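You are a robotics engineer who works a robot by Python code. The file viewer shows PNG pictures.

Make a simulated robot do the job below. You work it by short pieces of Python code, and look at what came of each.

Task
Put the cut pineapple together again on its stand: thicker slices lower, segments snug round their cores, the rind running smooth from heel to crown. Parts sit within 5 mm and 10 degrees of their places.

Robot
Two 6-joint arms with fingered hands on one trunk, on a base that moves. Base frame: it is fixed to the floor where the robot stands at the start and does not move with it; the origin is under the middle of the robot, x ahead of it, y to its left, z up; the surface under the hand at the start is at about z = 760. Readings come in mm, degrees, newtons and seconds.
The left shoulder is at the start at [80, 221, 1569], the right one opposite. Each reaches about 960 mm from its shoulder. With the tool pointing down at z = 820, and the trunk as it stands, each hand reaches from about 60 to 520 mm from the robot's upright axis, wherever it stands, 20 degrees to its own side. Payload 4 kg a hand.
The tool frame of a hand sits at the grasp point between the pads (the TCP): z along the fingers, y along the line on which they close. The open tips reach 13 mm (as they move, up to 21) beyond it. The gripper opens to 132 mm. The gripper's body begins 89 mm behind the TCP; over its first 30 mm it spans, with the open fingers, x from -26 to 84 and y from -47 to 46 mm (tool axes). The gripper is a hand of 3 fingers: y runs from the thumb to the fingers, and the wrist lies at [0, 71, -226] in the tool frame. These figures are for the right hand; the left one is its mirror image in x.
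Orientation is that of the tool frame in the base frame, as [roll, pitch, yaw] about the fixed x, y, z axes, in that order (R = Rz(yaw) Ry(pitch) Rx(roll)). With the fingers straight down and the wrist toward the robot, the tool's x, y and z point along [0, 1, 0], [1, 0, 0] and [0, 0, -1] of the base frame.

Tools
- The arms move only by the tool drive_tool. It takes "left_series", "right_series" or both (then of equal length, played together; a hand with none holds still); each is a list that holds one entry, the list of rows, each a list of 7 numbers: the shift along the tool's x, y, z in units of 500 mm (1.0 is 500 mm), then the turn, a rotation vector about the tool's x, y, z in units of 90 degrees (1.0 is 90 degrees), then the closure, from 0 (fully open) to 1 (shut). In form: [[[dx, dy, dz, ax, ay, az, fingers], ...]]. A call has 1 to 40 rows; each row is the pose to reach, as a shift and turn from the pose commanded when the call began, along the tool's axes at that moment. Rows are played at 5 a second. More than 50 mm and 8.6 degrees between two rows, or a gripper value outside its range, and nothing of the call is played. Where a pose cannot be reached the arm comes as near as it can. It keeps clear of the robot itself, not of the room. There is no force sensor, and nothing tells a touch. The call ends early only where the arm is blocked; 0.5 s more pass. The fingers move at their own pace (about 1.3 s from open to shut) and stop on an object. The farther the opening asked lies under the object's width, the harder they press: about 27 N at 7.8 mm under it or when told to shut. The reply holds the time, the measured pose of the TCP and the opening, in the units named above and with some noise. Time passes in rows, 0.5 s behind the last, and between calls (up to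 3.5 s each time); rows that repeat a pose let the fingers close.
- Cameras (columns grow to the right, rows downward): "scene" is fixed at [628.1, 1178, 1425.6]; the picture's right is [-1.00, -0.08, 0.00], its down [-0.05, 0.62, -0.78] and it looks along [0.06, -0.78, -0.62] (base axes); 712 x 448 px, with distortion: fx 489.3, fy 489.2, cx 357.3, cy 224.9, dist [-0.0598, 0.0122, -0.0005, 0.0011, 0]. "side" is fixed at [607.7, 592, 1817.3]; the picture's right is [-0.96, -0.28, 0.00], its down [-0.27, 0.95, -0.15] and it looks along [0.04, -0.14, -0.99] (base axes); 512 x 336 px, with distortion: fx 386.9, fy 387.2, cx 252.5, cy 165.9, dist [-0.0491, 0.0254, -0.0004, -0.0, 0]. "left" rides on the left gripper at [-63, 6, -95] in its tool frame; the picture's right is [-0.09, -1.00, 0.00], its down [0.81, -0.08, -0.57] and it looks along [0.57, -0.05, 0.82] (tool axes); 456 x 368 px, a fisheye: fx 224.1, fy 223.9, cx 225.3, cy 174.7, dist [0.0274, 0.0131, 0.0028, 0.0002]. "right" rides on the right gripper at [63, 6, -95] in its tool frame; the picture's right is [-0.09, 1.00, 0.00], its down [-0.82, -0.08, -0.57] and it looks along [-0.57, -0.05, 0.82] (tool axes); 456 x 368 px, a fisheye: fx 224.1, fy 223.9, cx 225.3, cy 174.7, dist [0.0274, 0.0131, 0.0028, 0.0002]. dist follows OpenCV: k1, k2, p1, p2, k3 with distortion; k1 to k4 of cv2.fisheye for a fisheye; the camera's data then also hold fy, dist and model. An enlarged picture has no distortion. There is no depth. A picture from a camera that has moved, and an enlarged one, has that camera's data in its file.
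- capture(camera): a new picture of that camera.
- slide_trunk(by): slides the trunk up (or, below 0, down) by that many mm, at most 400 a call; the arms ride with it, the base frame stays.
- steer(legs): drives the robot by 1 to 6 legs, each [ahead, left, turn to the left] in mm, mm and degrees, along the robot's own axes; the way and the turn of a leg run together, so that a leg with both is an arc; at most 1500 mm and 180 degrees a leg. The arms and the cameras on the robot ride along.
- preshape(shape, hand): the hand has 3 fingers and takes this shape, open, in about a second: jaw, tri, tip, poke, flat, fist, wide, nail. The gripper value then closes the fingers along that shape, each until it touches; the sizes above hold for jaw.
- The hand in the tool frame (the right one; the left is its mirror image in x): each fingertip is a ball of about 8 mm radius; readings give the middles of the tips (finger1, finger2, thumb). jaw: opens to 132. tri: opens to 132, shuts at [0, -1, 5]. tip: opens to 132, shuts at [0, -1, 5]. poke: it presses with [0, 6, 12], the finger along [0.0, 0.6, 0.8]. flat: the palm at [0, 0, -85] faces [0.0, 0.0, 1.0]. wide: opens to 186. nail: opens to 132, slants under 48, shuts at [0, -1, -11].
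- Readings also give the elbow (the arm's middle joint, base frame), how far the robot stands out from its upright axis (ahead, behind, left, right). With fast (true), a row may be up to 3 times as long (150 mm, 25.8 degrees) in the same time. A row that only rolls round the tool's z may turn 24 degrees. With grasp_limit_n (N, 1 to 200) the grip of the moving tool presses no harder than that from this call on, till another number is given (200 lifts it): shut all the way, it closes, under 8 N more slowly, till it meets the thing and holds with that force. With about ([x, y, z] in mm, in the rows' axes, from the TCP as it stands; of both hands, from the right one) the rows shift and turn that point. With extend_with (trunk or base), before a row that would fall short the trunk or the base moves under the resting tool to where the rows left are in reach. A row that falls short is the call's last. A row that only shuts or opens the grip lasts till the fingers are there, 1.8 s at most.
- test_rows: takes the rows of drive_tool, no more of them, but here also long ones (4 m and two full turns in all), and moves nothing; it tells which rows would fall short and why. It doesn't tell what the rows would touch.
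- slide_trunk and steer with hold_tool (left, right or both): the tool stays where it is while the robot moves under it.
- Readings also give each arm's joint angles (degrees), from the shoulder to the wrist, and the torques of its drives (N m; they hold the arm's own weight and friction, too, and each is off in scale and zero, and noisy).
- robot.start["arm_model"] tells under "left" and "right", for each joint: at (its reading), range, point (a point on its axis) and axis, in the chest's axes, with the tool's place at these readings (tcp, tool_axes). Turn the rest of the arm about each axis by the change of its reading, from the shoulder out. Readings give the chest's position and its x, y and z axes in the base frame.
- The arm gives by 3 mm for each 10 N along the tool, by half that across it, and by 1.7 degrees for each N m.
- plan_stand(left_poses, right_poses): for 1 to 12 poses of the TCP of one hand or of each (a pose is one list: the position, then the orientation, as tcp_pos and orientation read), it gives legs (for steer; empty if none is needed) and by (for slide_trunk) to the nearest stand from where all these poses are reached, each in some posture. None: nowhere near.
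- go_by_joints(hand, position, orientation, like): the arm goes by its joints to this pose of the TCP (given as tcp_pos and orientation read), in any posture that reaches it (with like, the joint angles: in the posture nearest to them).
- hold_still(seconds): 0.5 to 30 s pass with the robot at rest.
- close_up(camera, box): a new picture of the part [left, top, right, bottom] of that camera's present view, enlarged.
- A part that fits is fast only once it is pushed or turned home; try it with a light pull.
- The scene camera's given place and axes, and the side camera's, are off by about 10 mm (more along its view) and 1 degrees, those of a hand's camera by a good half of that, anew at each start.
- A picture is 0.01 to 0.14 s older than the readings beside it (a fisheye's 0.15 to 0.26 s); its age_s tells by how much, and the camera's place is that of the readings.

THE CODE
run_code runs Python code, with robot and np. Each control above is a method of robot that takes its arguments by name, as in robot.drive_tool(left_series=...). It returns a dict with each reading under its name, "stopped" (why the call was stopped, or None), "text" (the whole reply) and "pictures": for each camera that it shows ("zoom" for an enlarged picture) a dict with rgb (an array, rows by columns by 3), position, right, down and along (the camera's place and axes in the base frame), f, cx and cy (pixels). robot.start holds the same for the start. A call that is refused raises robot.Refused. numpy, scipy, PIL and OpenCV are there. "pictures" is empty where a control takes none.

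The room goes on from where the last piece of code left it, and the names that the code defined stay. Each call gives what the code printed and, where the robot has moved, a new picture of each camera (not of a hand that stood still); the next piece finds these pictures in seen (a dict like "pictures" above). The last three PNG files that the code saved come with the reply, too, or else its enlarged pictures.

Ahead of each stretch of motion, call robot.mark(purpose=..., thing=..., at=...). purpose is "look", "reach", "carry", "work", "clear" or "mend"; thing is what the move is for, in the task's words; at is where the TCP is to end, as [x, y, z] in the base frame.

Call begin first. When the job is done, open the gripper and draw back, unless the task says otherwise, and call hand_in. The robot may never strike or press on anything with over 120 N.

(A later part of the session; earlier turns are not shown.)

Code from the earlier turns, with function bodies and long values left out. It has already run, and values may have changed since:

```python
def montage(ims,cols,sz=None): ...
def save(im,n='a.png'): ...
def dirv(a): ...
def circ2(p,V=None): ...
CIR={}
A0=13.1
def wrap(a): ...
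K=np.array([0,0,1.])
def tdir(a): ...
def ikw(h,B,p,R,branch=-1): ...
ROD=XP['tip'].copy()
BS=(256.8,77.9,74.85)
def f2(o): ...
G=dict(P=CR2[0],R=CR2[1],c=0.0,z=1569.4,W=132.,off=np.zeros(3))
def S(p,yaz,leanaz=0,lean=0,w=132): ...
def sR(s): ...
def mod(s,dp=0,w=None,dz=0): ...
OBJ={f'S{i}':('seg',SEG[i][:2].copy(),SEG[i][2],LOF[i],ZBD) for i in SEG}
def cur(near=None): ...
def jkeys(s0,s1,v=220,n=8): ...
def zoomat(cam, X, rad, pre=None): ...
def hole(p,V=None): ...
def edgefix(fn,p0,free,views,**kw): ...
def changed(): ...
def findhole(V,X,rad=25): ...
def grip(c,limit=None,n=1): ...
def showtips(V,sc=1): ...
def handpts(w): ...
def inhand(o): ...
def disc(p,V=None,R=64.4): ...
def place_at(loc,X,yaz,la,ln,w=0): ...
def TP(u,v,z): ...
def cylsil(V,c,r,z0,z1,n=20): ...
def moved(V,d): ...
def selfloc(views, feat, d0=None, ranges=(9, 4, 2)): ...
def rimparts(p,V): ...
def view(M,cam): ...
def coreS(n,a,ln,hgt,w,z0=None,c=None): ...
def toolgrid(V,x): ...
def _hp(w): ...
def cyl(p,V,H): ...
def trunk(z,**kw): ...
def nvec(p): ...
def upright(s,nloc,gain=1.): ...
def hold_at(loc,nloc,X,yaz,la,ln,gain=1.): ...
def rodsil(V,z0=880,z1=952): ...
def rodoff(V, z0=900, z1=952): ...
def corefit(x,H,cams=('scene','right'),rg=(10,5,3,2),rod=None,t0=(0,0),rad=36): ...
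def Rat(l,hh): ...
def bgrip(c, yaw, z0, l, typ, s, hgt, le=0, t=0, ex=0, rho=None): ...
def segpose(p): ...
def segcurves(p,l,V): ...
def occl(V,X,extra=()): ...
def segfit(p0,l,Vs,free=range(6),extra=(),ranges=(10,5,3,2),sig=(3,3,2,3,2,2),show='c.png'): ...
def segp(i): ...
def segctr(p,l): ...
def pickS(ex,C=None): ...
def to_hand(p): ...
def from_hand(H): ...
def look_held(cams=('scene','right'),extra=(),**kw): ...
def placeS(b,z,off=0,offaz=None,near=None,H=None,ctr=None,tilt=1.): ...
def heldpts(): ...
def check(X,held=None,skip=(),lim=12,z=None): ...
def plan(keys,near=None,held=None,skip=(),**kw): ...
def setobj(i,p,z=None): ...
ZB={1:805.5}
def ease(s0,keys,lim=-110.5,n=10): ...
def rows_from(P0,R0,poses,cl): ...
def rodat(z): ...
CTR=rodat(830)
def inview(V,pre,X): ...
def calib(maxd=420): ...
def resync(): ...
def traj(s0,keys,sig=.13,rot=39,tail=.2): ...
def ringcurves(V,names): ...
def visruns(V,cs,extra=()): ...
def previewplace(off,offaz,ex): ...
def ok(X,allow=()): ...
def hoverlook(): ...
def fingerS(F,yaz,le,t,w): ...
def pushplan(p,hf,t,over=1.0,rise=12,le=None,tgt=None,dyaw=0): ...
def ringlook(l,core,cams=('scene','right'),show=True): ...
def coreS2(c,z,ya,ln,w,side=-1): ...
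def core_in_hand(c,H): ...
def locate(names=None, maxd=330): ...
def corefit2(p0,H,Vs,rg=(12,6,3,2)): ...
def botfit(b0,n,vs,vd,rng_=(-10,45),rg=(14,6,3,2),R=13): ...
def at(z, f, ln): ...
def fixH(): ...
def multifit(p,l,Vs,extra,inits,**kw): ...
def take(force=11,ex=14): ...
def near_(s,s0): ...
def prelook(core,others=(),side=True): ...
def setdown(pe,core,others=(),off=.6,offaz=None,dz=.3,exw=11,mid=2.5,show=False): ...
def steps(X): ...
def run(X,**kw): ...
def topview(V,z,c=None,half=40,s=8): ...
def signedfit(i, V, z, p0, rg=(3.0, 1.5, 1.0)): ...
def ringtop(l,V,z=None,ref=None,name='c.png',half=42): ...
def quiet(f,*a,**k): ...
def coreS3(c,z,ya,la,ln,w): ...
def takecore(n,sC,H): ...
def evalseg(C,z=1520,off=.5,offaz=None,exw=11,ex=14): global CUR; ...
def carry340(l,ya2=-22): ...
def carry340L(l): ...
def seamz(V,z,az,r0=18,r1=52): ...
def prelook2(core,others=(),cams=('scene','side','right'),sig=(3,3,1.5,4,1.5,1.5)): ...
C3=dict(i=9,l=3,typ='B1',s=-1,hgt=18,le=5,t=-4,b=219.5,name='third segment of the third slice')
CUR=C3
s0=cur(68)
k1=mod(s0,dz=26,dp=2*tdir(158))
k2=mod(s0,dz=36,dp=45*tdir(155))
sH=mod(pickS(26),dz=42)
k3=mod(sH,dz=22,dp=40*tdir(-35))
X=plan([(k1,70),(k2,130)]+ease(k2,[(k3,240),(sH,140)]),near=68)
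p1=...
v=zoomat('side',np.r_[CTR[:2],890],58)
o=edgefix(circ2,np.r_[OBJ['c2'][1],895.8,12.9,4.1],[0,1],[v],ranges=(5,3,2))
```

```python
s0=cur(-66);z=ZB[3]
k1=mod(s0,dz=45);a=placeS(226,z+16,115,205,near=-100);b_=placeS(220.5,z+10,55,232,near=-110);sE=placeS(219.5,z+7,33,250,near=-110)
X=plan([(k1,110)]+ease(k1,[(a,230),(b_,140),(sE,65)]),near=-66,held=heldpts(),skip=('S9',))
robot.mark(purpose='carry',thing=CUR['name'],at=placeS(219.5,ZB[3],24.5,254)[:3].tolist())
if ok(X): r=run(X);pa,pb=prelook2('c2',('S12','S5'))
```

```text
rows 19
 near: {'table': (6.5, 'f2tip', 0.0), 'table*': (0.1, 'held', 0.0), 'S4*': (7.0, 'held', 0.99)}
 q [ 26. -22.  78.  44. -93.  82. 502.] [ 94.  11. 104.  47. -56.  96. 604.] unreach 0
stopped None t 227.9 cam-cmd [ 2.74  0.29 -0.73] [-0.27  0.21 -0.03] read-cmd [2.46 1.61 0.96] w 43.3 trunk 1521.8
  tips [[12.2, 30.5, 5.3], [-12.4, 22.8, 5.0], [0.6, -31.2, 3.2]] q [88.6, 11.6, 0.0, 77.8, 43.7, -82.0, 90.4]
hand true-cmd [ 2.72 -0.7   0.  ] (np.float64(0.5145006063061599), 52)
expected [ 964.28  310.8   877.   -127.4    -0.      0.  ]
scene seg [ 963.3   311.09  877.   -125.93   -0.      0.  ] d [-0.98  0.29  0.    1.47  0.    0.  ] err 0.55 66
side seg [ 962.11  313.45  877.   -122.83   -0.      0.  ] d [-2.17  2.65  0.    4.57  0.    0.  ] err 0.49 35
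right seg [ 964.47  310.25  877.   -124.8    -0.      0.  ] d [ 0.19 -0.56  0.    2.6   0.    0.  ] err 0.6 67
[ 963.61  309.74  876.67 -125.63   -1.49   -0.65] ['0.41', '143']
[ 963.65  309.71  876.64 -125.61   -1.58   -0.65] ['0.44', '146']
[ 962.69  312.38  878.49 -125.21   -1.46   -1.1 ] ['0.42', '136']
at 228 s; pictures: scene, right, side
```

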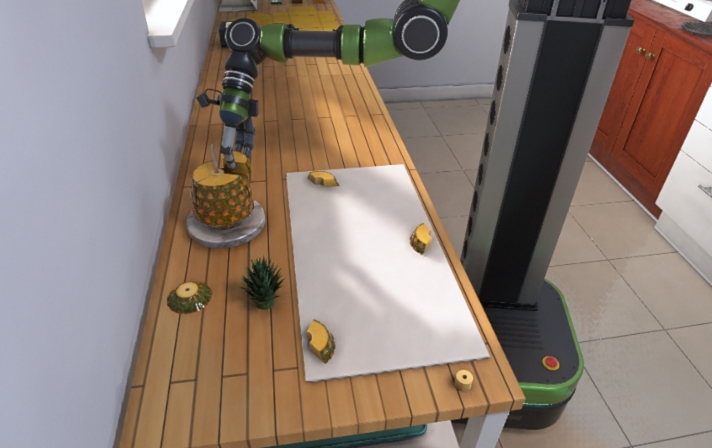

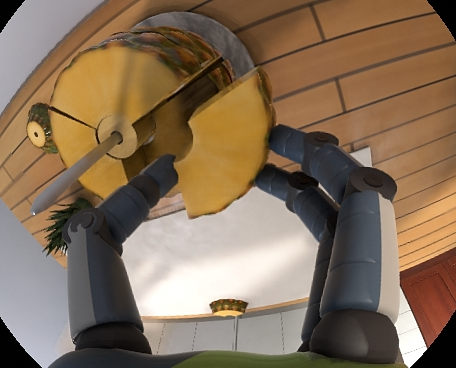

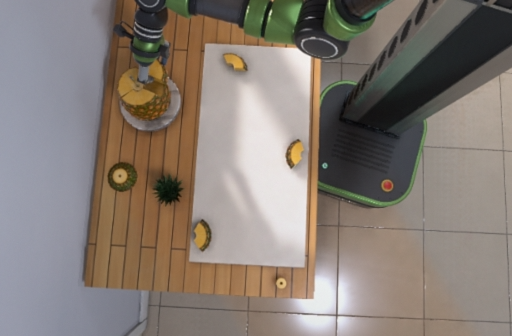

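View /workdir/runs/start0/c.png

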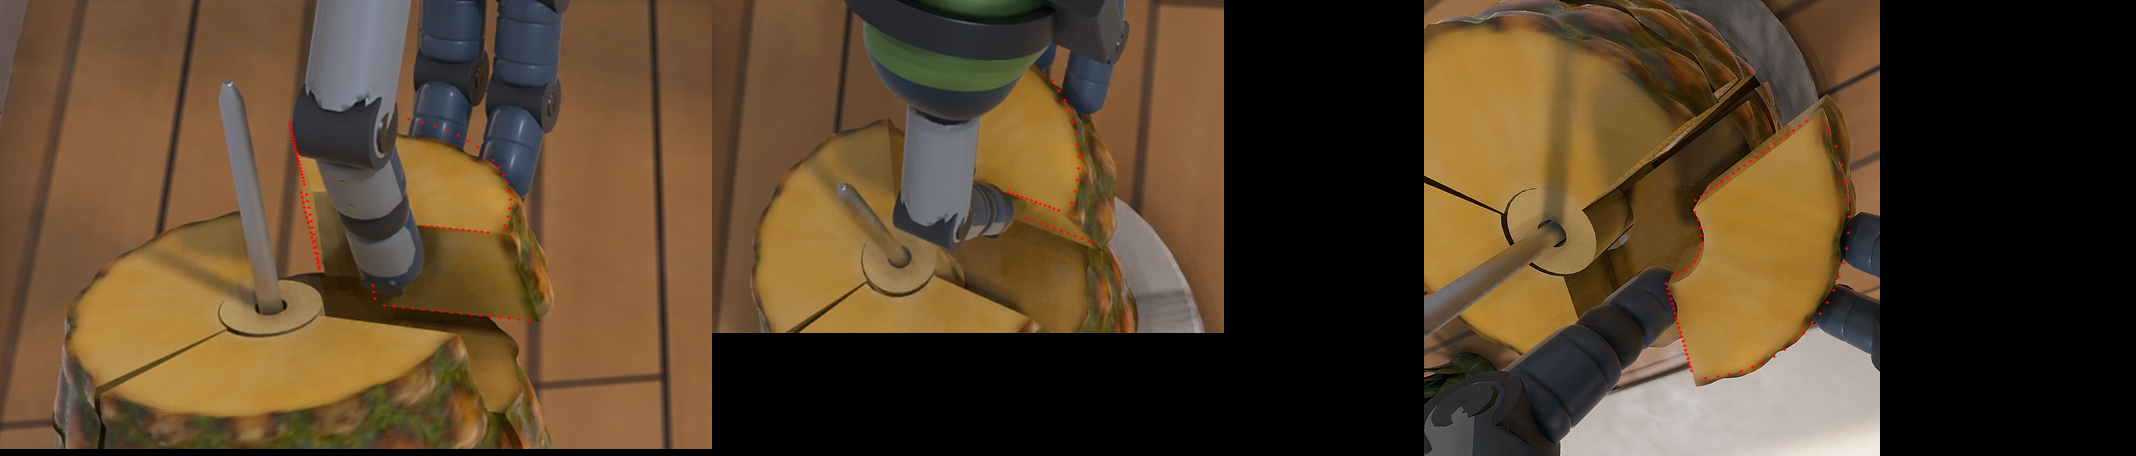

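```python
pe=np.array([963.7,310.8,876.8,-125.3,0,0])
out=setdown(pe,'c2',('S12','S5'),off=24.3,offaz=253,exw=7,mid=2,dz=.2)
```

```text
rows 5
 near: {'S4*': (0.2, 'held', 0.96), 'c2': (6.6, 'thtip', 0.96), 'S5': (6.0, 'thtip', 0.96), 'S12*': (11.3, 'held', 0.96)}
 q [ 87.  10.  78.  43. -81.  90. 604.] [ 88.  11.  78.  44. -78.  92. 606.] unreach 0
stopped None t 229.1 cam-cmd [ 2.23 -0.48 -1.24] [-0.35 -0.09  0.05] read-cmd [0.64 0.16 1.06] w 43.3 trunk 1521.8
  tips [[12.2, 30.5, 5.3], [-12.4, 22.8, 5.0], [0.6, -31.2, 3.2]] q [87.2, 10.9, 0.0, 77.6, 43.3, -78.8, 92.1]
stopped None t 230.2 cam-cmd [ 2.26 -0.56 -1.05] [-0.33 -0.11  0.07] read-cmd [0.64 0.16 1.26] w 57.9 trunk 1521.8
  tips [[12.7, 36.7, 5.1], [-11.8, 35.4, 4.5], [0.6, -37.7, 4.0]] q [87.2, 10.9, 0.0, 77.6, 43.3, -78.9, 92.1]
seg [ 962.3   323.98  870.   -126.99   -0.      0.  ] d [-1.57  3.96  0.    0.41  0.    0.  ] err 0.36 47
   off [ -3.23 -20.28] b -140.1
seg [ 961.97  321.72  870.   -127.22   -0.      0.  ] d [-1.91  1.7   0.    0.18  0.    0.  ] err 0.25 65
   off [ -3.56 -22.54] b -140.3
core by hand cam [-1.15  0.13] 0.28
at 230 s; pictures: scene, right, side, c.png
```

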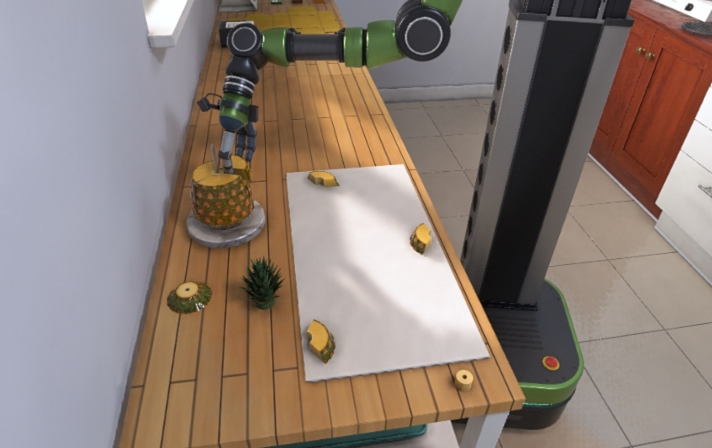

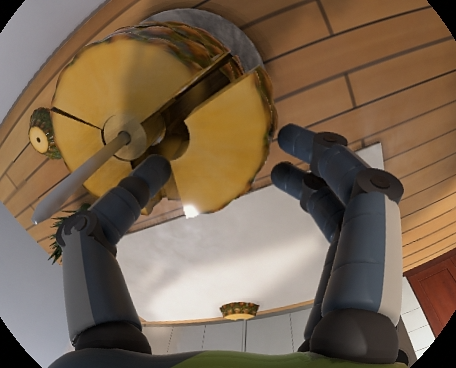

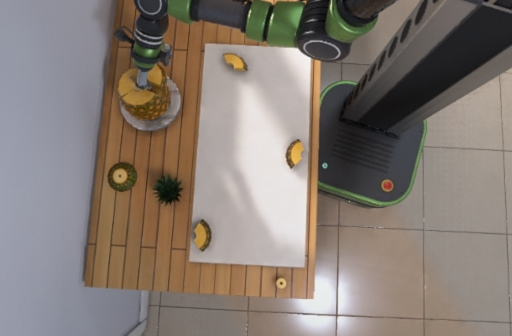

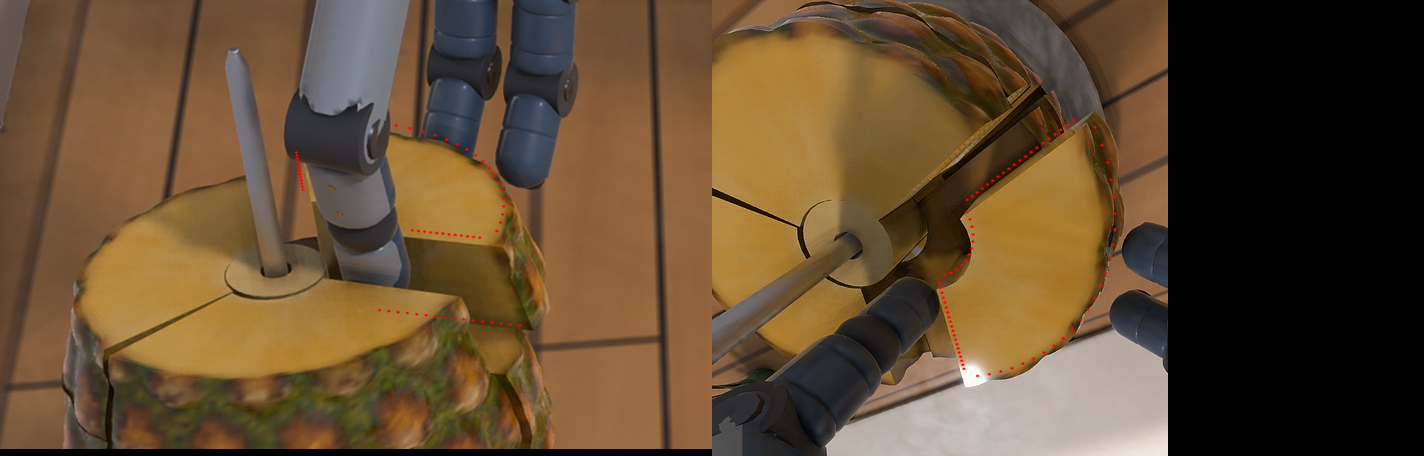

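```python
G['H']=to_hand(np.r_[out[1][:2],870,out[1][3],0,0])
pa,pb=prelook2('c2',('S12','S5'),sig=(3,3,.7,4,.7,.7))
```

```text
hand true-cmd [ 1.15 -0.6   0.  ] (np.float64(0.5344226757377163), 53)
expected [ 963.12  321.12  870.   -127.22   -0.      0.  ]
scene seg [ 958.72  324.79  870.   -126.06   -0.      0.  ] d [-4.4   3.67  0.    1.16  0.    0.  ] err 0.31 44
side seg [ 962.39  322.34  870.   -126.64   -0.      0.  ] d [-0.73  1.22  0.    0.58  0.    0.  ] err 0.22 41
right seg [ 963.03  321.22  870.   -127.1    -0.      0.  ] d [-0.09  0.1   0.    0.13  0.    0.  ] err 0.19 64
[ 962.47  320.57  868.72 -126.93   -2.84    0.36] ['0.22', '139']
[ 962.46  320.57  868.74 -126.92   -2.86    0.35] ['0.24', '138']
[ 962.51  320.57  868.76 -126.93   -2.84    0.31] ['0.25', '138']
at 230 s; pictures: none, as the robot has not moved
```

View /workdir/runs/start0/c.png

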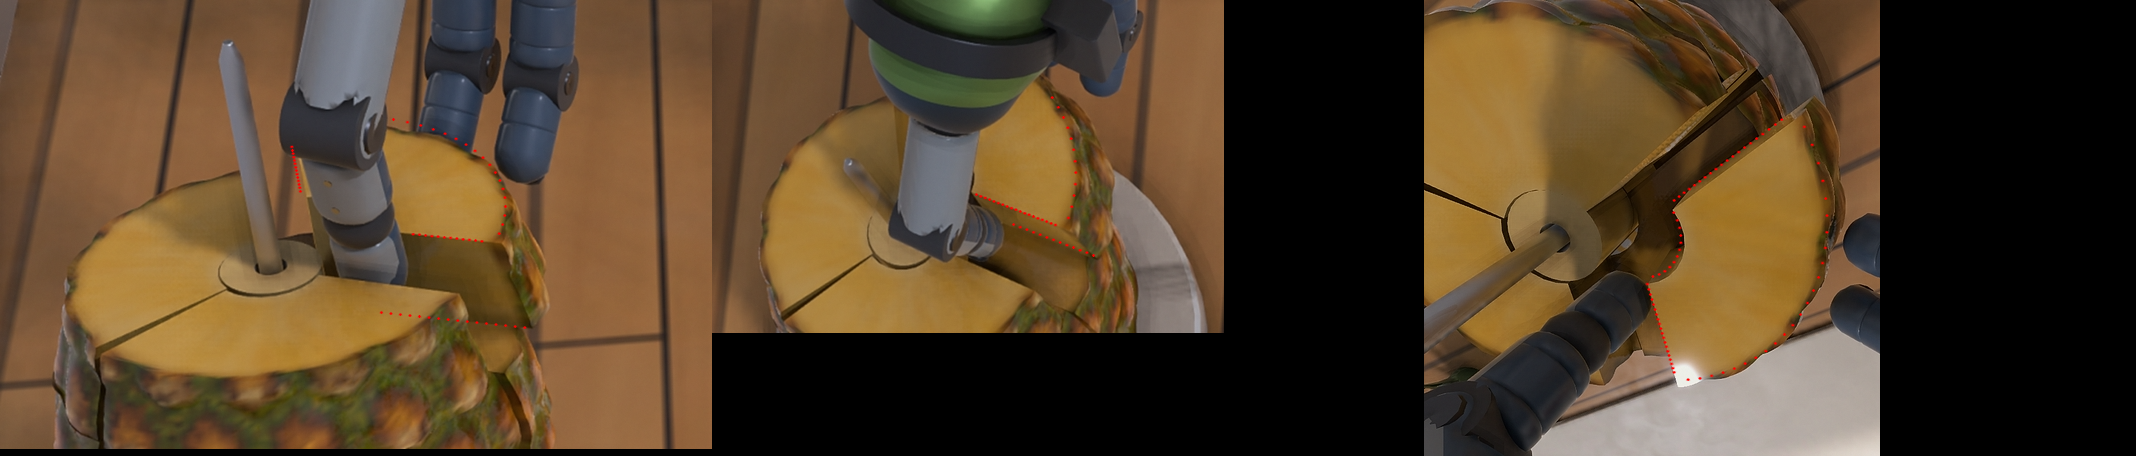

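```python
p=np.array([961.6,322.0,870,-126.9,0,0])
X=pushplan(p,12,t=-22,over=1.3,rise=12,tgt=CTR[:2]-np.array([1.1,-.6]))
robot.mark(purpose='work',thing=CUR['name'],at=X[-1][:3].tolist())
if ok(X,allow=('S9',)):
    r=run(X);setobj(9,np.r_[CTR[:2],870,-127.]);v=zoomat('side',np.r_[CTR[:2],890],58);o=ringtop(3,v,z=896.5)
```

```text
push 23.0 thumb over top [np.float64(-5.5), np.float64(6.5), np.float64(12.5)]
rows 6
 near: {'S5': (2.2, 'thtip', 0.0), 'S9': (1.6, 'f1tip', 0.0), 'c2': (4.4, 'thtip', 0.06)}
 q [ 87.   9.  74.  43. -83.  80. 605.] [ 96.  10.  78.  62. -78.  92. 620.] unreach 0
rows 11
 near: {'S5': (2.2, 'thtip', 0.0), 'c2': (4.4, 'thtip', 0.04), 'S4': (4.2, 'f1tip', 0.86)}
 q [ 87.   9.  73.  43. -82.  81. 605.] [ 95.  10.  78.  63. -78.  92. 621.] unreach 0
stopped None t 232.6 cam-cmd [ 2.21 -0.7   0.85] [ 0.01  0.27 -0.16] read-cmd [-0.38 -0.42  0.87] w 57.4 trunk 1521.8
  tips [[12.7, 36.7, 5.1], [-11.8, 35.4, 4.5], [0.6, -37.7, 4.0]] q [92.6, 10.4, 0.0, 73.0, 62.8, -80.5, 82.2]
S5 off [0.46 0.75] |0.9| radial 0.5 b 100.6 35 0.1
S9 off [-3.52  1.4 ] |3.8| radial 0.9 b 221.8 19 0.04
S12 off [-0.75  0.18] |0.8| radial -0.8 b 339.1 29 0.05
at 233 s; pictures: scene, right, side, c.png
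```

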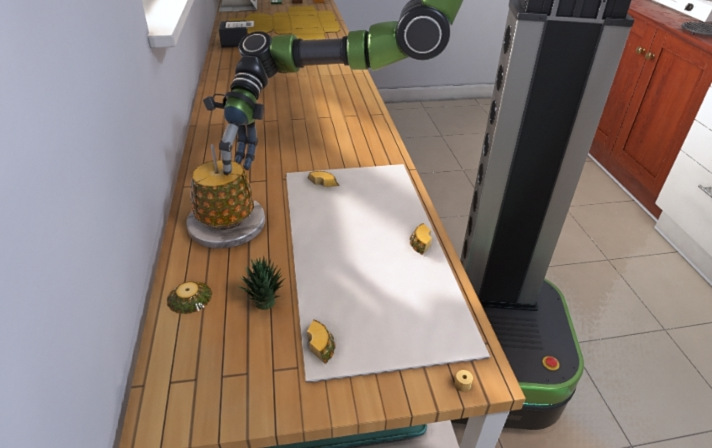

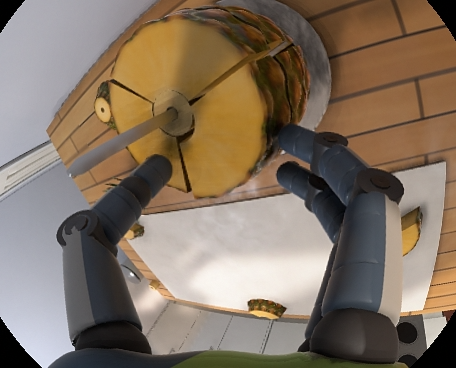

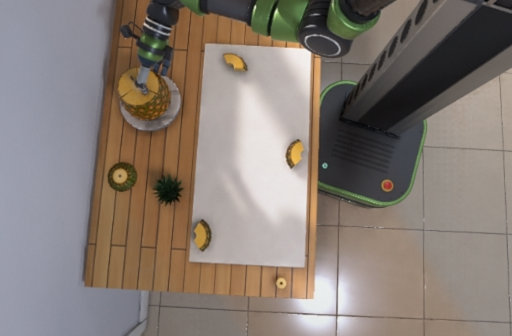

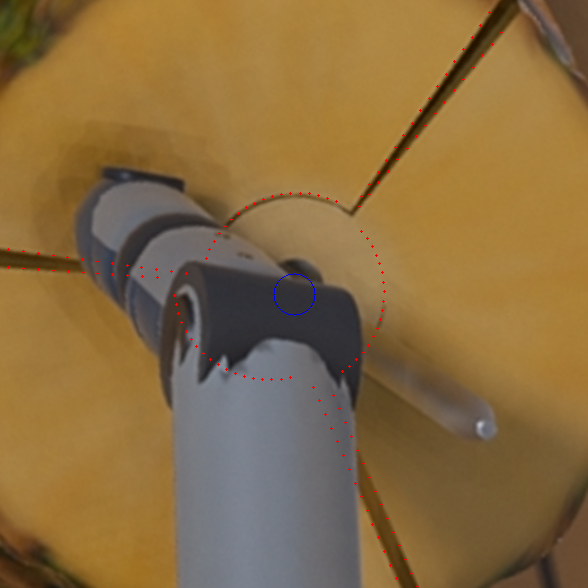

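```python
v=zoomat('right',np.r_[CTR[:2],896],60);o=ringtop(3,v,z=896.5,half=50)
print(edgefix(circ2,np.r_[CTR[:2],895.8,12.9,4.1],[0,1],[v],ranges=(6,3,2))[0][:2]-CTR[:2])
```

```text
S5 off [-1.08  0.65] |1.3| radial 1.0 b 100.6 43 0.06
S9 off [-4.8   0.82] |4.9| radial 2.1 b 222.1 44 0.04
S12 off [-1.84  0.01] |1.8| radial -1.8 b 339.6 44 0.07
[-1.28  0.97]
at 233 s; pictures: c.png
```

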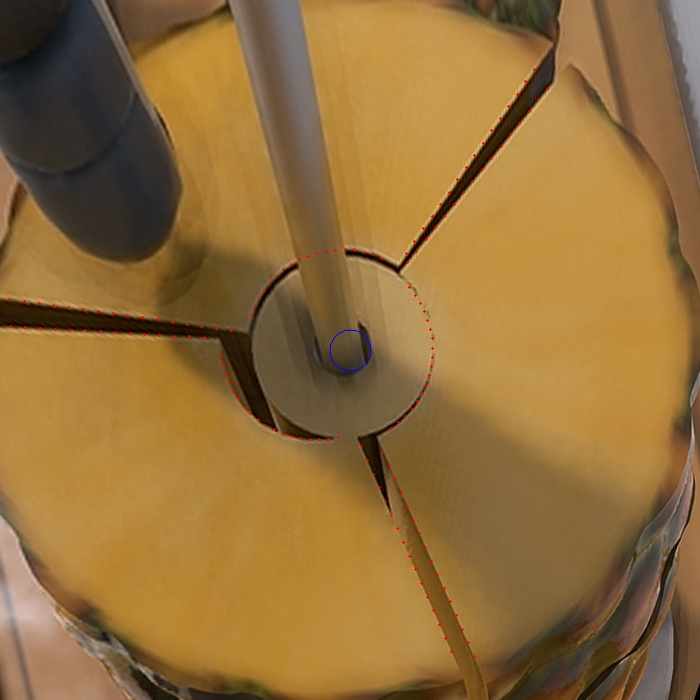

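View /workdir/runs/start0/c.png

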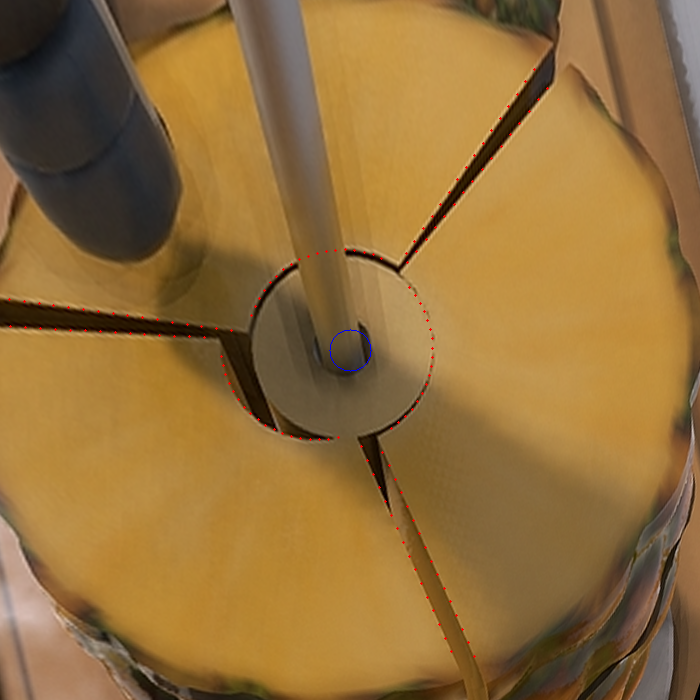

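```python
dl=np.array([1.3,.1,0])
for i in (5,9,12): setobj(i,np.r_[o[i][:2]+dl[:2],869.7,o[i][2]])
s0=cur(-109);w=s0[6];ya=s0[3]
c4_=np.r_[OBJ['S4'][1],858.]-dl;Rr=Rat(2,858-ZB[2])+8.1;m=np.array([1.,0,0]);F=c4_+np.array([-np.sqrt(Rr**2-28**2),-28,0])
f0=s0[:3]+sR(s0)@np.array([12,w/2+8,4.8]);print(f0-np.r_[CTR[:2],0],F-np.r_[CTR[:2],0])
cc=np.r_[CTR[:2],0]-dl
ks=[(fingerS(f0-5*G['m'],ya,5,-22,w),40),(fingerS(cc+75*dirv(226)+880*K,ya,5,-22,w),70),(fingerS(F-6*m+14*K+np.array([0,-2,0]),ya,5,-22,w),70),(fingerS(F-4*m,ya,5,-22,w),45)]
X0=plan(ks,near=ya,tail=0);n0=dict(G['nearplan'])
X=plan(ks+[(fingerS(F+2.6*m,ya,5,-22,w),12)],near=ya,tail=.2)
```

```text
[-24.81 -58.93 882.  ] [-68.26 -28.26 858.  ]
rows 9
 near: {'S4': (4.2, 'f1tip', 0.0), 'S5': (1.8, 'thtip', 0.39), 'S9': (-1.5, 'f1tip', 0.0)}
 q [ 88.   2.  73.  63. -80.  81. 596.] [ 93.  10.  81.  63. -75.  83. 621.] unreach 0
rows 13
 near: {'S4': (-1.0, 'f1tip', 0.98), 'S5': (1.8, 'thtip', 0.29), 'S9': (-1.5, 'f1tip', 0.0), 'S11': (10.7, 'f1tip', 0.86)}
 q [ 88.   2.  73.  63. -80.  81. 596.] [ 93.  10.  81.  63. -75.  83. 621.] unreach 0
at 233 s; pictures: none, as the robot has not moved
```

```python
tt=-27
ks=[(fingerS(f0-5*G['m'],ya,5,-24,w),40),(fingerS(cc+75*dirv(226)+882*K,ya,5,tt,w),70),(fingerS(F-6.5*m+18*K+np.array([0,-1,0]),ya,5,tt,w),70),(fingerS(F-4*m,ya,5,tt,w),45)]
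X=plan(ks+[(fingerS(F+2.6*m,ya,5,tt,w),12)],near=ya,tail=.2)
robot.mark(purpose='work',thing='segments of the second and third slices, snug to their cores',at=X[-1][:3].tolist())
if ok(X,allow=('S9','S4')):
    r=run(X);v=zoomat('side',np.r_[CTR[:2],890],58);o=ringtop(3,v,z=896.5)
```

```text
rows 14
 near: {'S4': (-1.0, 'f1tip', 0.99), 'S5': (3.8, 'thtip', 0.0), 'S9': (-1.5, 'f1tip', 0.0), 'S11': (10.7, 'f1tip', 0.87)}
 q [ 91.   2.  73.  63. -82.  77. 600.] [ 94.  10.  79.  69. -77.  82. 621.] unreach 0
stopped None t 235.4 cam-cmd [ 2.47 -0.32  0.19] [-0.06  0.16  0.02] read-cmd [0.14 0.53 0.31] w 57.4 trunk 1521.8
  tips [[12.7, 36.7, 5.1], [-11.8, 35.4, 4.5], [0.6, -37.7, 4.0]] q [91.1, 4.7, 0.0, 74.0, 68.8, -78.1, 77.5]
S5 off [-0.13  0.5 ] |0.5| radial 0.5 b 100.1 46 0.1
S9 off [-3.48  1.64] |3.8| radial 0.7 b 221.4 46 0.05
S12 off [-0.74  0.15] |0.8| radial -0.8 b 339.1 38 0.05
at 235 s; pictures: scene, right, side, c.png
```

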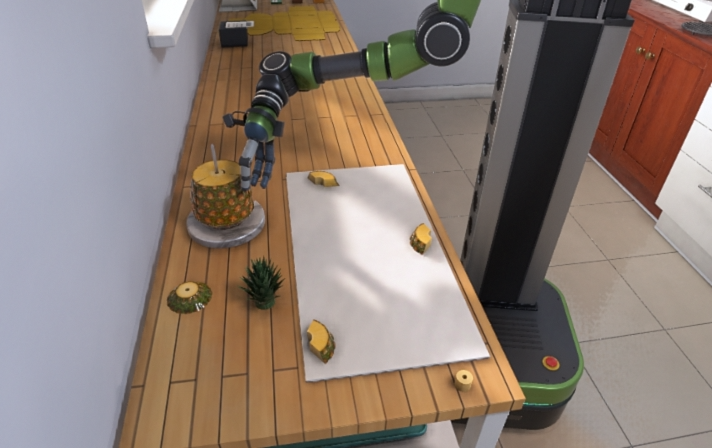

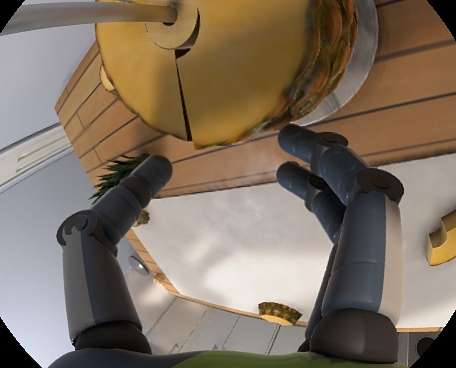

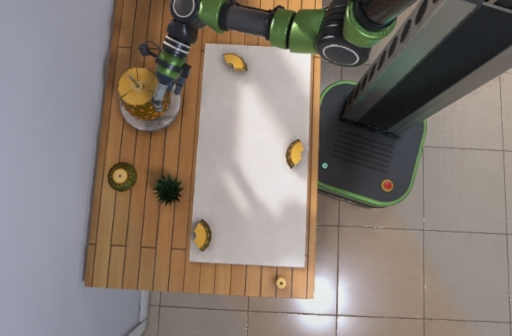

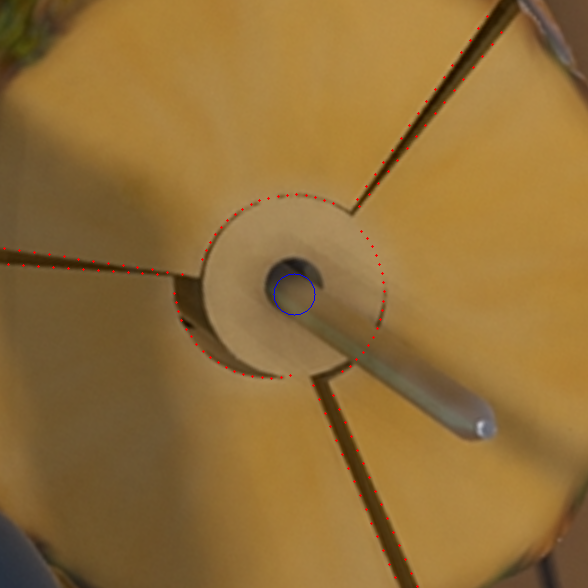

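```python
Xf=G['P']+G['R']@np.array([12,37,4.8])+dl
Vs=[zoomat('scene',Xf+np.array([20,15,0]),45),zoomat('side',Xf+np.array([10,15,0]),40),zoomat('right',Xf-dl+np.array([10,0,0]),35)]
save(montage([showtips(v) for v in Vs],3),'a.png');print(G['r']['right_fingertips'])
```

```text
[[12.7, 36.7, 5.1], [-11.8, 35.4, 4.5], [0.6, -37.7, 4.0]]
at 235 s; pictures: none, as the robot has not moved
```

View /workdir/runs/start0/a.png

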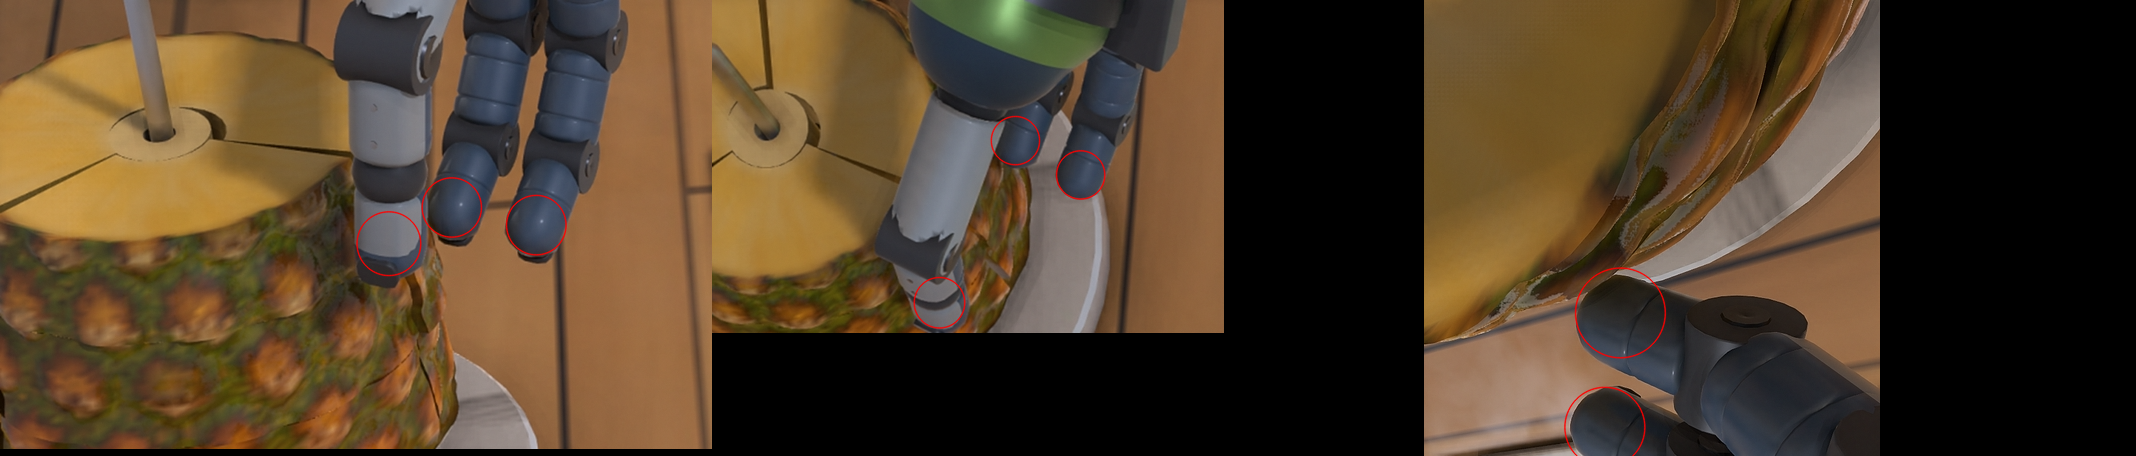

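```python
s0=cur(-109);X=plan([(mod(s0,dp=np.array([2.7,-.1,0])),12)],near=-109,skip=('S4',),tail=0)
if ok(X,allow=('S9',)):
    r=run(X);v=zoomat('side',np.r_[CTR[:2],890],58);o=ringtop(3,v,z=896.5)
```

```text
rows 4
 near: {'S9': (4.5, 'f1tip', 0.95), 'S11': (10.0, 'f1tip', 0.95)}
 q [ 91.   4.  74.  69. -77.  77. 617.] [ 91.   4.  74.  69. -77.  77. 619.] unreach 0
stopped None t 236.3 cam-cmd [2.14 0.27 0.42] [ 0.    0.12 -0.09] read-cmd [ 0.14  0.83 -0.49] w 57.4 trunk 1521.8
  tips [[12.7, 36.7, 5.1], [-11.8, 35.4, 4.5], [0.6, -37.7, 4.0]] q [91.1, 5.1, 0.0, 73.6, 68.8, -78.0, 77.5]
S5 off [-0.25  0.51] |0.6| radial 0.6 b 99.9 42 0.11
S9 off [-2.07  1.73] |2.7| radial -0.2 b 221.6 43 0.05
S12 off [-0.67  0.21] |0.7| radial -0.7 b 339.1 38 0.05
at 236 s; pictures: scene, side, c.png
```

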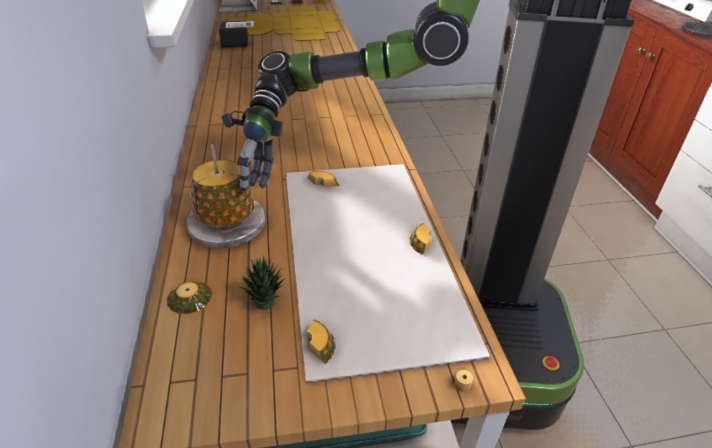

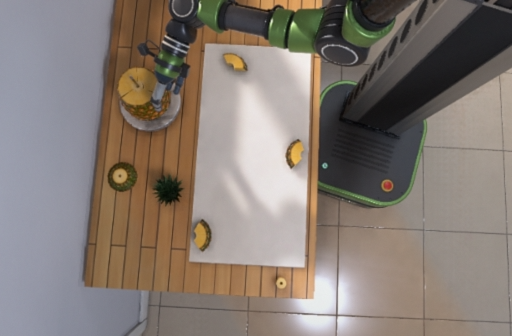

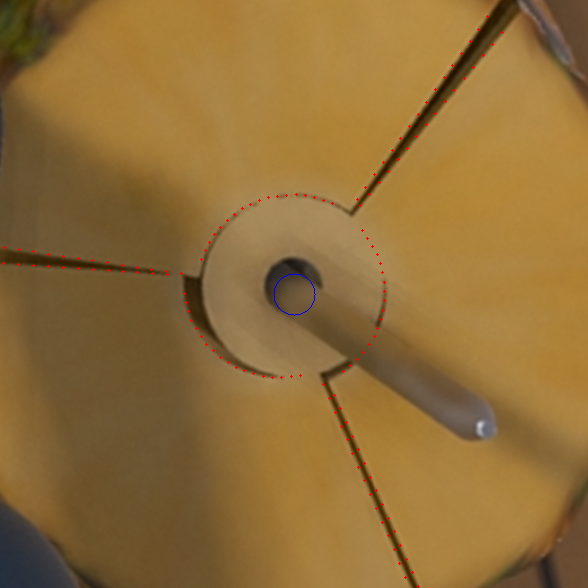

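```python
for i in (5,9,12): setobj(i,np.r_[o[i][:2],869.7,o[i][2]])
o4=OBJ['S4'];OBJ['S4']=('seg',o4[1]+np.array([1.45,.3]))+o4[2:]
v=zoomat('side',np.r_[CTR[:2],890],30);q=edgefix(circ2,np.r_[CTR[:2],895.8,12.9,4.1],[0,1],[v],ranges=(8,4,2));print(q);OBJ['c2']=('rnd',q[0][:2],869,895.8,13,13)
Vs=[zoomat(c,CIR['c4'][:3],25) for c in('scene','side')];print(CIR['c4'],edgefix(circ2,CIR['c4'],[0,1,2],Vs,ranges=(10,5,2)))
for z in (1520,1490):
  for ya in (-110,-90,-70,-50,-30):
    s=coreS3(CIR['c4'],759.7+14,ya,0,0,40);s2=S(rodat(ROD[2]+8+19),ya);s3=S(rodat(896+19),ya)
    print(z,ya,[ (np.round(ikw('right',BS+(z,),x[:3],sR(x))[0]) if ikw('right',BS+(z,),x[:3],sR(x))[0] is not None else None,round(ikw('right',BS+(z,),x[:3],sR(x))[1])) for x in (s,s2,s3)])
```

```text
(array([965.78, 345.09, 895.8 ,  12.9 ,   4.1 ]), np.float64(0.22), 73)
[479.46 719.33 782.63  13.     4.08] (array([479.46, 719.52, 782.87,  13.  ,   4.08]), np.float64(0.24), 170)
1520 -110 [(array([  -0.,   16.,   51.,   -7.,  -27., -170.]), 681), (array([ 80.,  19.,  82.,  38., -90., 109.]), 590), (array([ 80.,  20.,  70.,  39., -80., 101.]), 631)]
1520 -90 [(array([  3.,  17.,  50.,  23., -30., 146.]), 682), (array([  81.,   24.,   76.,   40., -101.,   92.]), 611), (array([ 80.,  24.,  63.,  40., -91.,  84.]), 651)]
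1520 -70 [(array([  6.,  20.,  46.,  40., -40., 114.]), 690), (array([  80.,   28.,   70.,   39., -112.,   75.]), 632), (array([  80.,   29.,   55.,   36., -101.,   67.]), 670)]
1520 -50 [(array([  7.,  25.,  38.,  46., -52.,  91.]), 703), (array([  78.,   31.,   63.,   33., -120.,   57.]), 650), (array([  78.,   34.,   47.,   29., -109.,   49.]), 687)]
1520 -30 [(array([  8.,  34.,  20.,  48., -60.,  70.]), 719), (array([  76.,   34.,   58.,   22., -127.,   36.]), 663), (array([  76.,   38.,   40.,   19., -113.,   30.]), 700)]
1490 -110 [(array([  -0.,   13.,   60.,   -6.,  -34., -171.]), 658), (array([ 80.,  20.,  86.,  38., -94., 112.]), 575), (array([ 80.,  19.,  76.,  38., -84., 104.]), 614)]
1490 -90 [(array([  3.,  14.,  60.,  19., -37., 150.]), 660), (array([  81.,   24.,   80.,   41., -105.,   95.]), 597), (array([ 80.,  23.,  69.,  40., -96.,  87.]), 634)]
1490 -70 [(array([  6.,  16.,  56.,  35., -46., 120.]), 668), (array([  80.,   28.,   74.,   40., -115.,   78.]), 618), (array([  80.,   28.,   62.,   37., -106.,   70.]), 654)]
1490 -50 [(array([  7.,  20.,  50.,  42., -58.,  98.]), 681), (array([  78.,   32.,   68.,   34., -125.,   60.]), 636), (array([  78.,   32.,   55.,   30., -114.,   52.]), 671)]
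1490 -30 [(array([  8.,  26.,  41.,  43., -69.,  80.]), 698), (array([  76.,   34.,   64.,   24., -132.,   39.]), 650), (array([  76.,   36.,   49.,   20., -120.,   33.]), 684)]
at 237 s; pictures: 795_zoom.png, 796_zoom.png, 797_zoom.png
```

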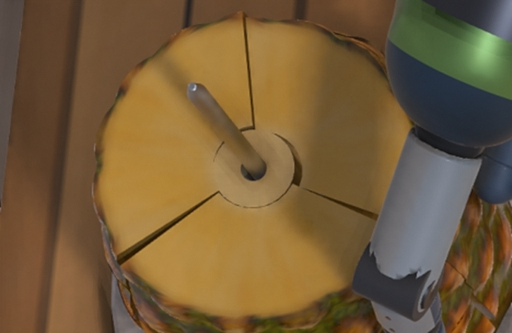

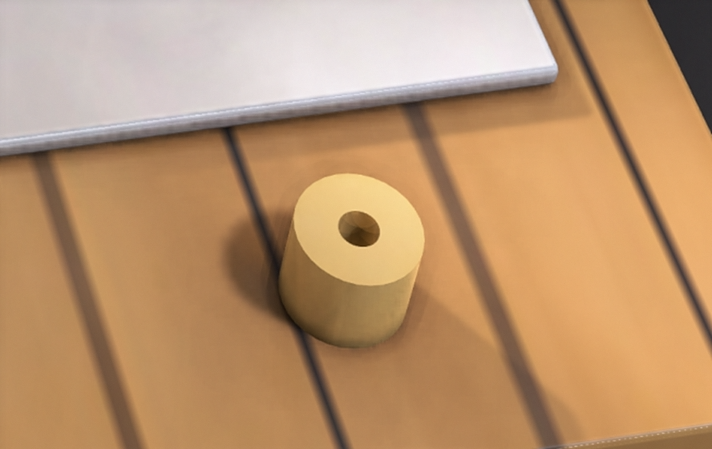

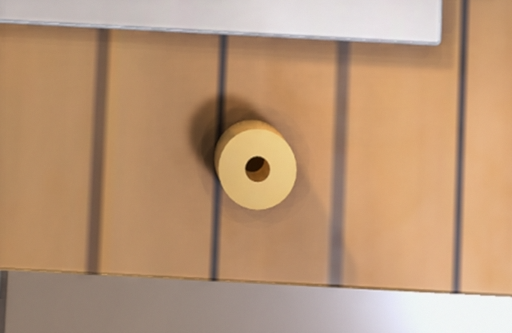

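```python
CIR['c4'][:3]=[479.46,719.45,782.7]
sC=coreS3(CIR['c4'],759.7+14,-66,0,0,40)
s0=cur(-109);k1=mod(s0,dp=np.array([-14,-2,0]),dz=2);k2=mod(s0,dp=50*tdir(175),dz=14)
sH=mod(sC,dz=42,w=50);k3=mod(sH,dz=25,dp=45*tdir(-50));k3[3]-=5
X=plan([(k1,60),(k2,140)]+ease(k2,[(k3,240),(sH,140)]),near=-109)
robot.mark(purpose='reach',thing='core of the top slice',at=sC[:3].tolist())
if ok(X,allow=('S4',)): r=run(X)
```

```text
rows 18
 near: {'S4': (-1.9, 'f1tip', 0.0), 'S9': (5.6, 'f1tip', 0.0), 'S11': (10.0, 'f1tip', 0.0)}
 q [  6. -14.  58.  33. -79.  77. 533.] [ 91.  16.  97.  69. -50. 122. 663.] unreach 0
stopped None t 241.9 cam-cmd [1.72 0.15 0.01] [-0.1  -0.05 -0.03] read-cmd [0.32 1.21 0.9 ] w 51.8 trunk 1522.6
  tips [[12.6, 33.5, 5.4], [-12.0, 33.8, 5.1], [-0.4, -34.8, 3.6]] q [6.6, 15.5, 0.0, 59.9, 36.3, -51.1, 117.1]
at 242 s; pictures: scene, right, side
```

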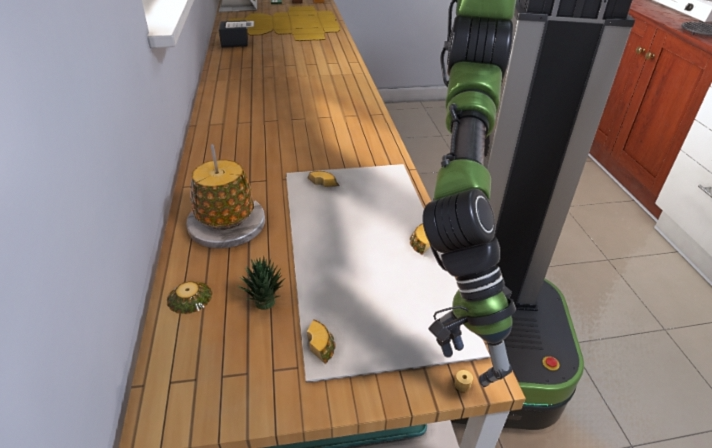

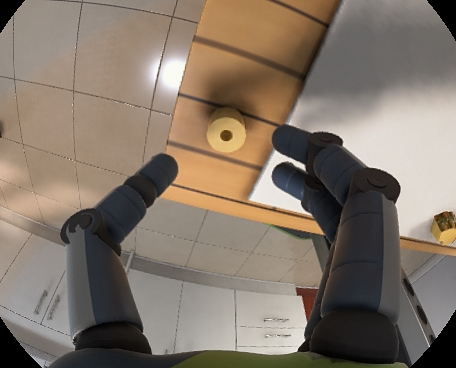

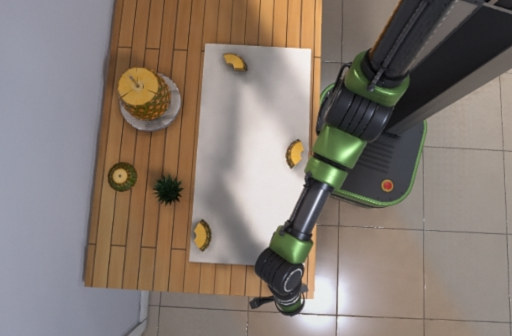

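```python
H=22.9
if takecore('c4',sC,H):
    Vs=[zoomat(c,CIR['c4'][:3]-8*K,28) for c in('scene','right')]
    loc,nloc=core_in_hand(CIR['c4'][:3],H);print(loc,nloc)
    p=corefit2(np.r_[G['P']+G['R']@loc+H*K,0,0],H,Vs)
```

```text
core seen [ 0.74 -0.46] 0.26
rows 5
 near: {'c4': (6.4, 'thtip', 0.96), 'table': (5.5, 'f1tip', 0.96)}
 q [  6.  16.  43.  36. -50. 108. 664.] [  6.  21.  58.  43. -42. 117. 695.] unreach 0
stopped None t 243.2 cam-cmd [3.13 0.56 0.9 ] [-0.14 -0.09 -0.1 ] read-cmd [0.22 0.41 0.3 ] w 37.2 trunk 1522.6
  tips [[11.8, 26.3, 5.0], [-12.0, 27.2, 4.9], [0.2, -26.4, 3.6]] q [6.6, 19.8, 0.0, 45.9, 41.9, -43.5, 108.8]
stopped None t 244.7 cam-cmd [3.06 0.44 0.59] [-0.15 -0.1  -0.09] read-cmd [0.22 0.31 0.1 ] w 16.8 trunk 1522.6
  tips [[12.6, 16.1, 5.3], [-11.9, 15.5, 5.4], [-0.2, -16.5, 4.3]] q [6.6, 19.7, 0.0, 45.9, 41.9, -43.5, 108.8]
top by hand cam (array([479.92, 718.48, 782.7 ,  12.79,   4.1 ]), np.float64(0.6), 79)
[-0.22  1.35 18.3 ] [ 0.  0. -1.]
core [480.2  718.08 782.73   1.34  -0.25] 0.51 bottom-rod [-485.69  373.69] 759.8
at 245 s; pictures: scene, right, side
```

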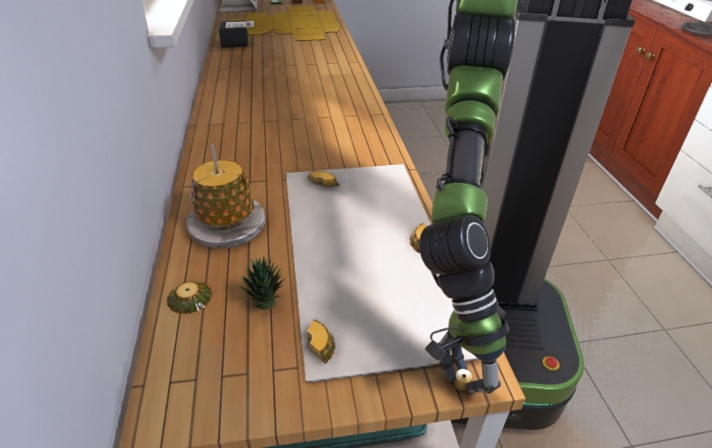

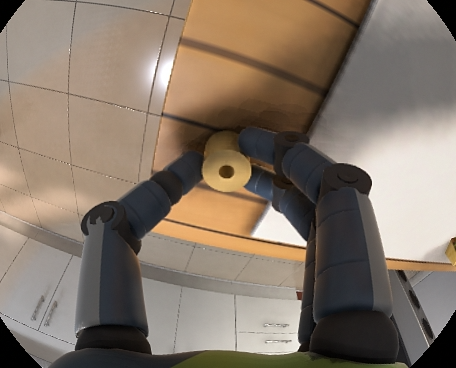

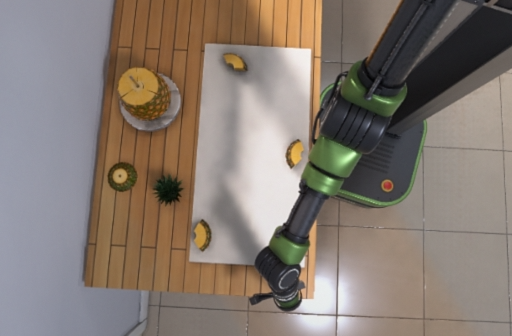

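```python
sT=hold_at(loc,nloc,rodat(ROD[2]+8)-np.array([1.2,0,0]),-85,0,0)
held=inhand(('rnd',(G['P']+G['R']@loc)[:2],759.7,782.6,13,13))
s0=cur(-66);k1=mod(s0,dz=45);k2=sT.copy();k2[:3]=sT[:3]+np.r_[(s0[:2]-sT[:2])*.09,10]
X=plan([(k1,120)]+ease(k1,[(k2,235),(sT,70)]),near=-66,held=held,skip=('c4',))
robot.mark(purpose='carry',thing='core of the top slice',at=sT[:3].tolist())
if ok(X):
    r=run(X);x=G['P']+G['R']@(loc+H*nloc);pc,Vs=corefit(x,H,rod=(935,954))
```

```text
rows 22
 near: {'table': (5.6, 'f1tip', 0.0), 'table*': (0.1, 'held', 0.0), 'rod*': (8.5, 'held', 0.89)}
 q [   6.    1.   43.   35. -104.   88.  545.] [ 80.  24.  94.  43. -42. 117. 694.] unreach 0
stopped None t 250.0 cam-cmd [2.78 0.65 0.35] [ 0.05 -0.14  0.03] read-cmd [1.24 0.55 1.21] w 16.8 trunk 1522.8
  tips [[12.6, 16.1, 5.3], [-11.9, 15.5, 5.4], [0.0, -16.7, 2.8]] q [80.8, 24.9, 0.0, 74.4, 40.8, -104.0, 87.4]
 rod off scene -0.02
 rod off right -0.13
core [965.04 343.14 992.28   0.19  -0.1 ] 0.59 vs [964.67 343.8  991.99] bottom-rod [-0.91 -0.62  0.  ] 969.3794477800649
at 250 s; pictures: scene, right, side, c.png
```

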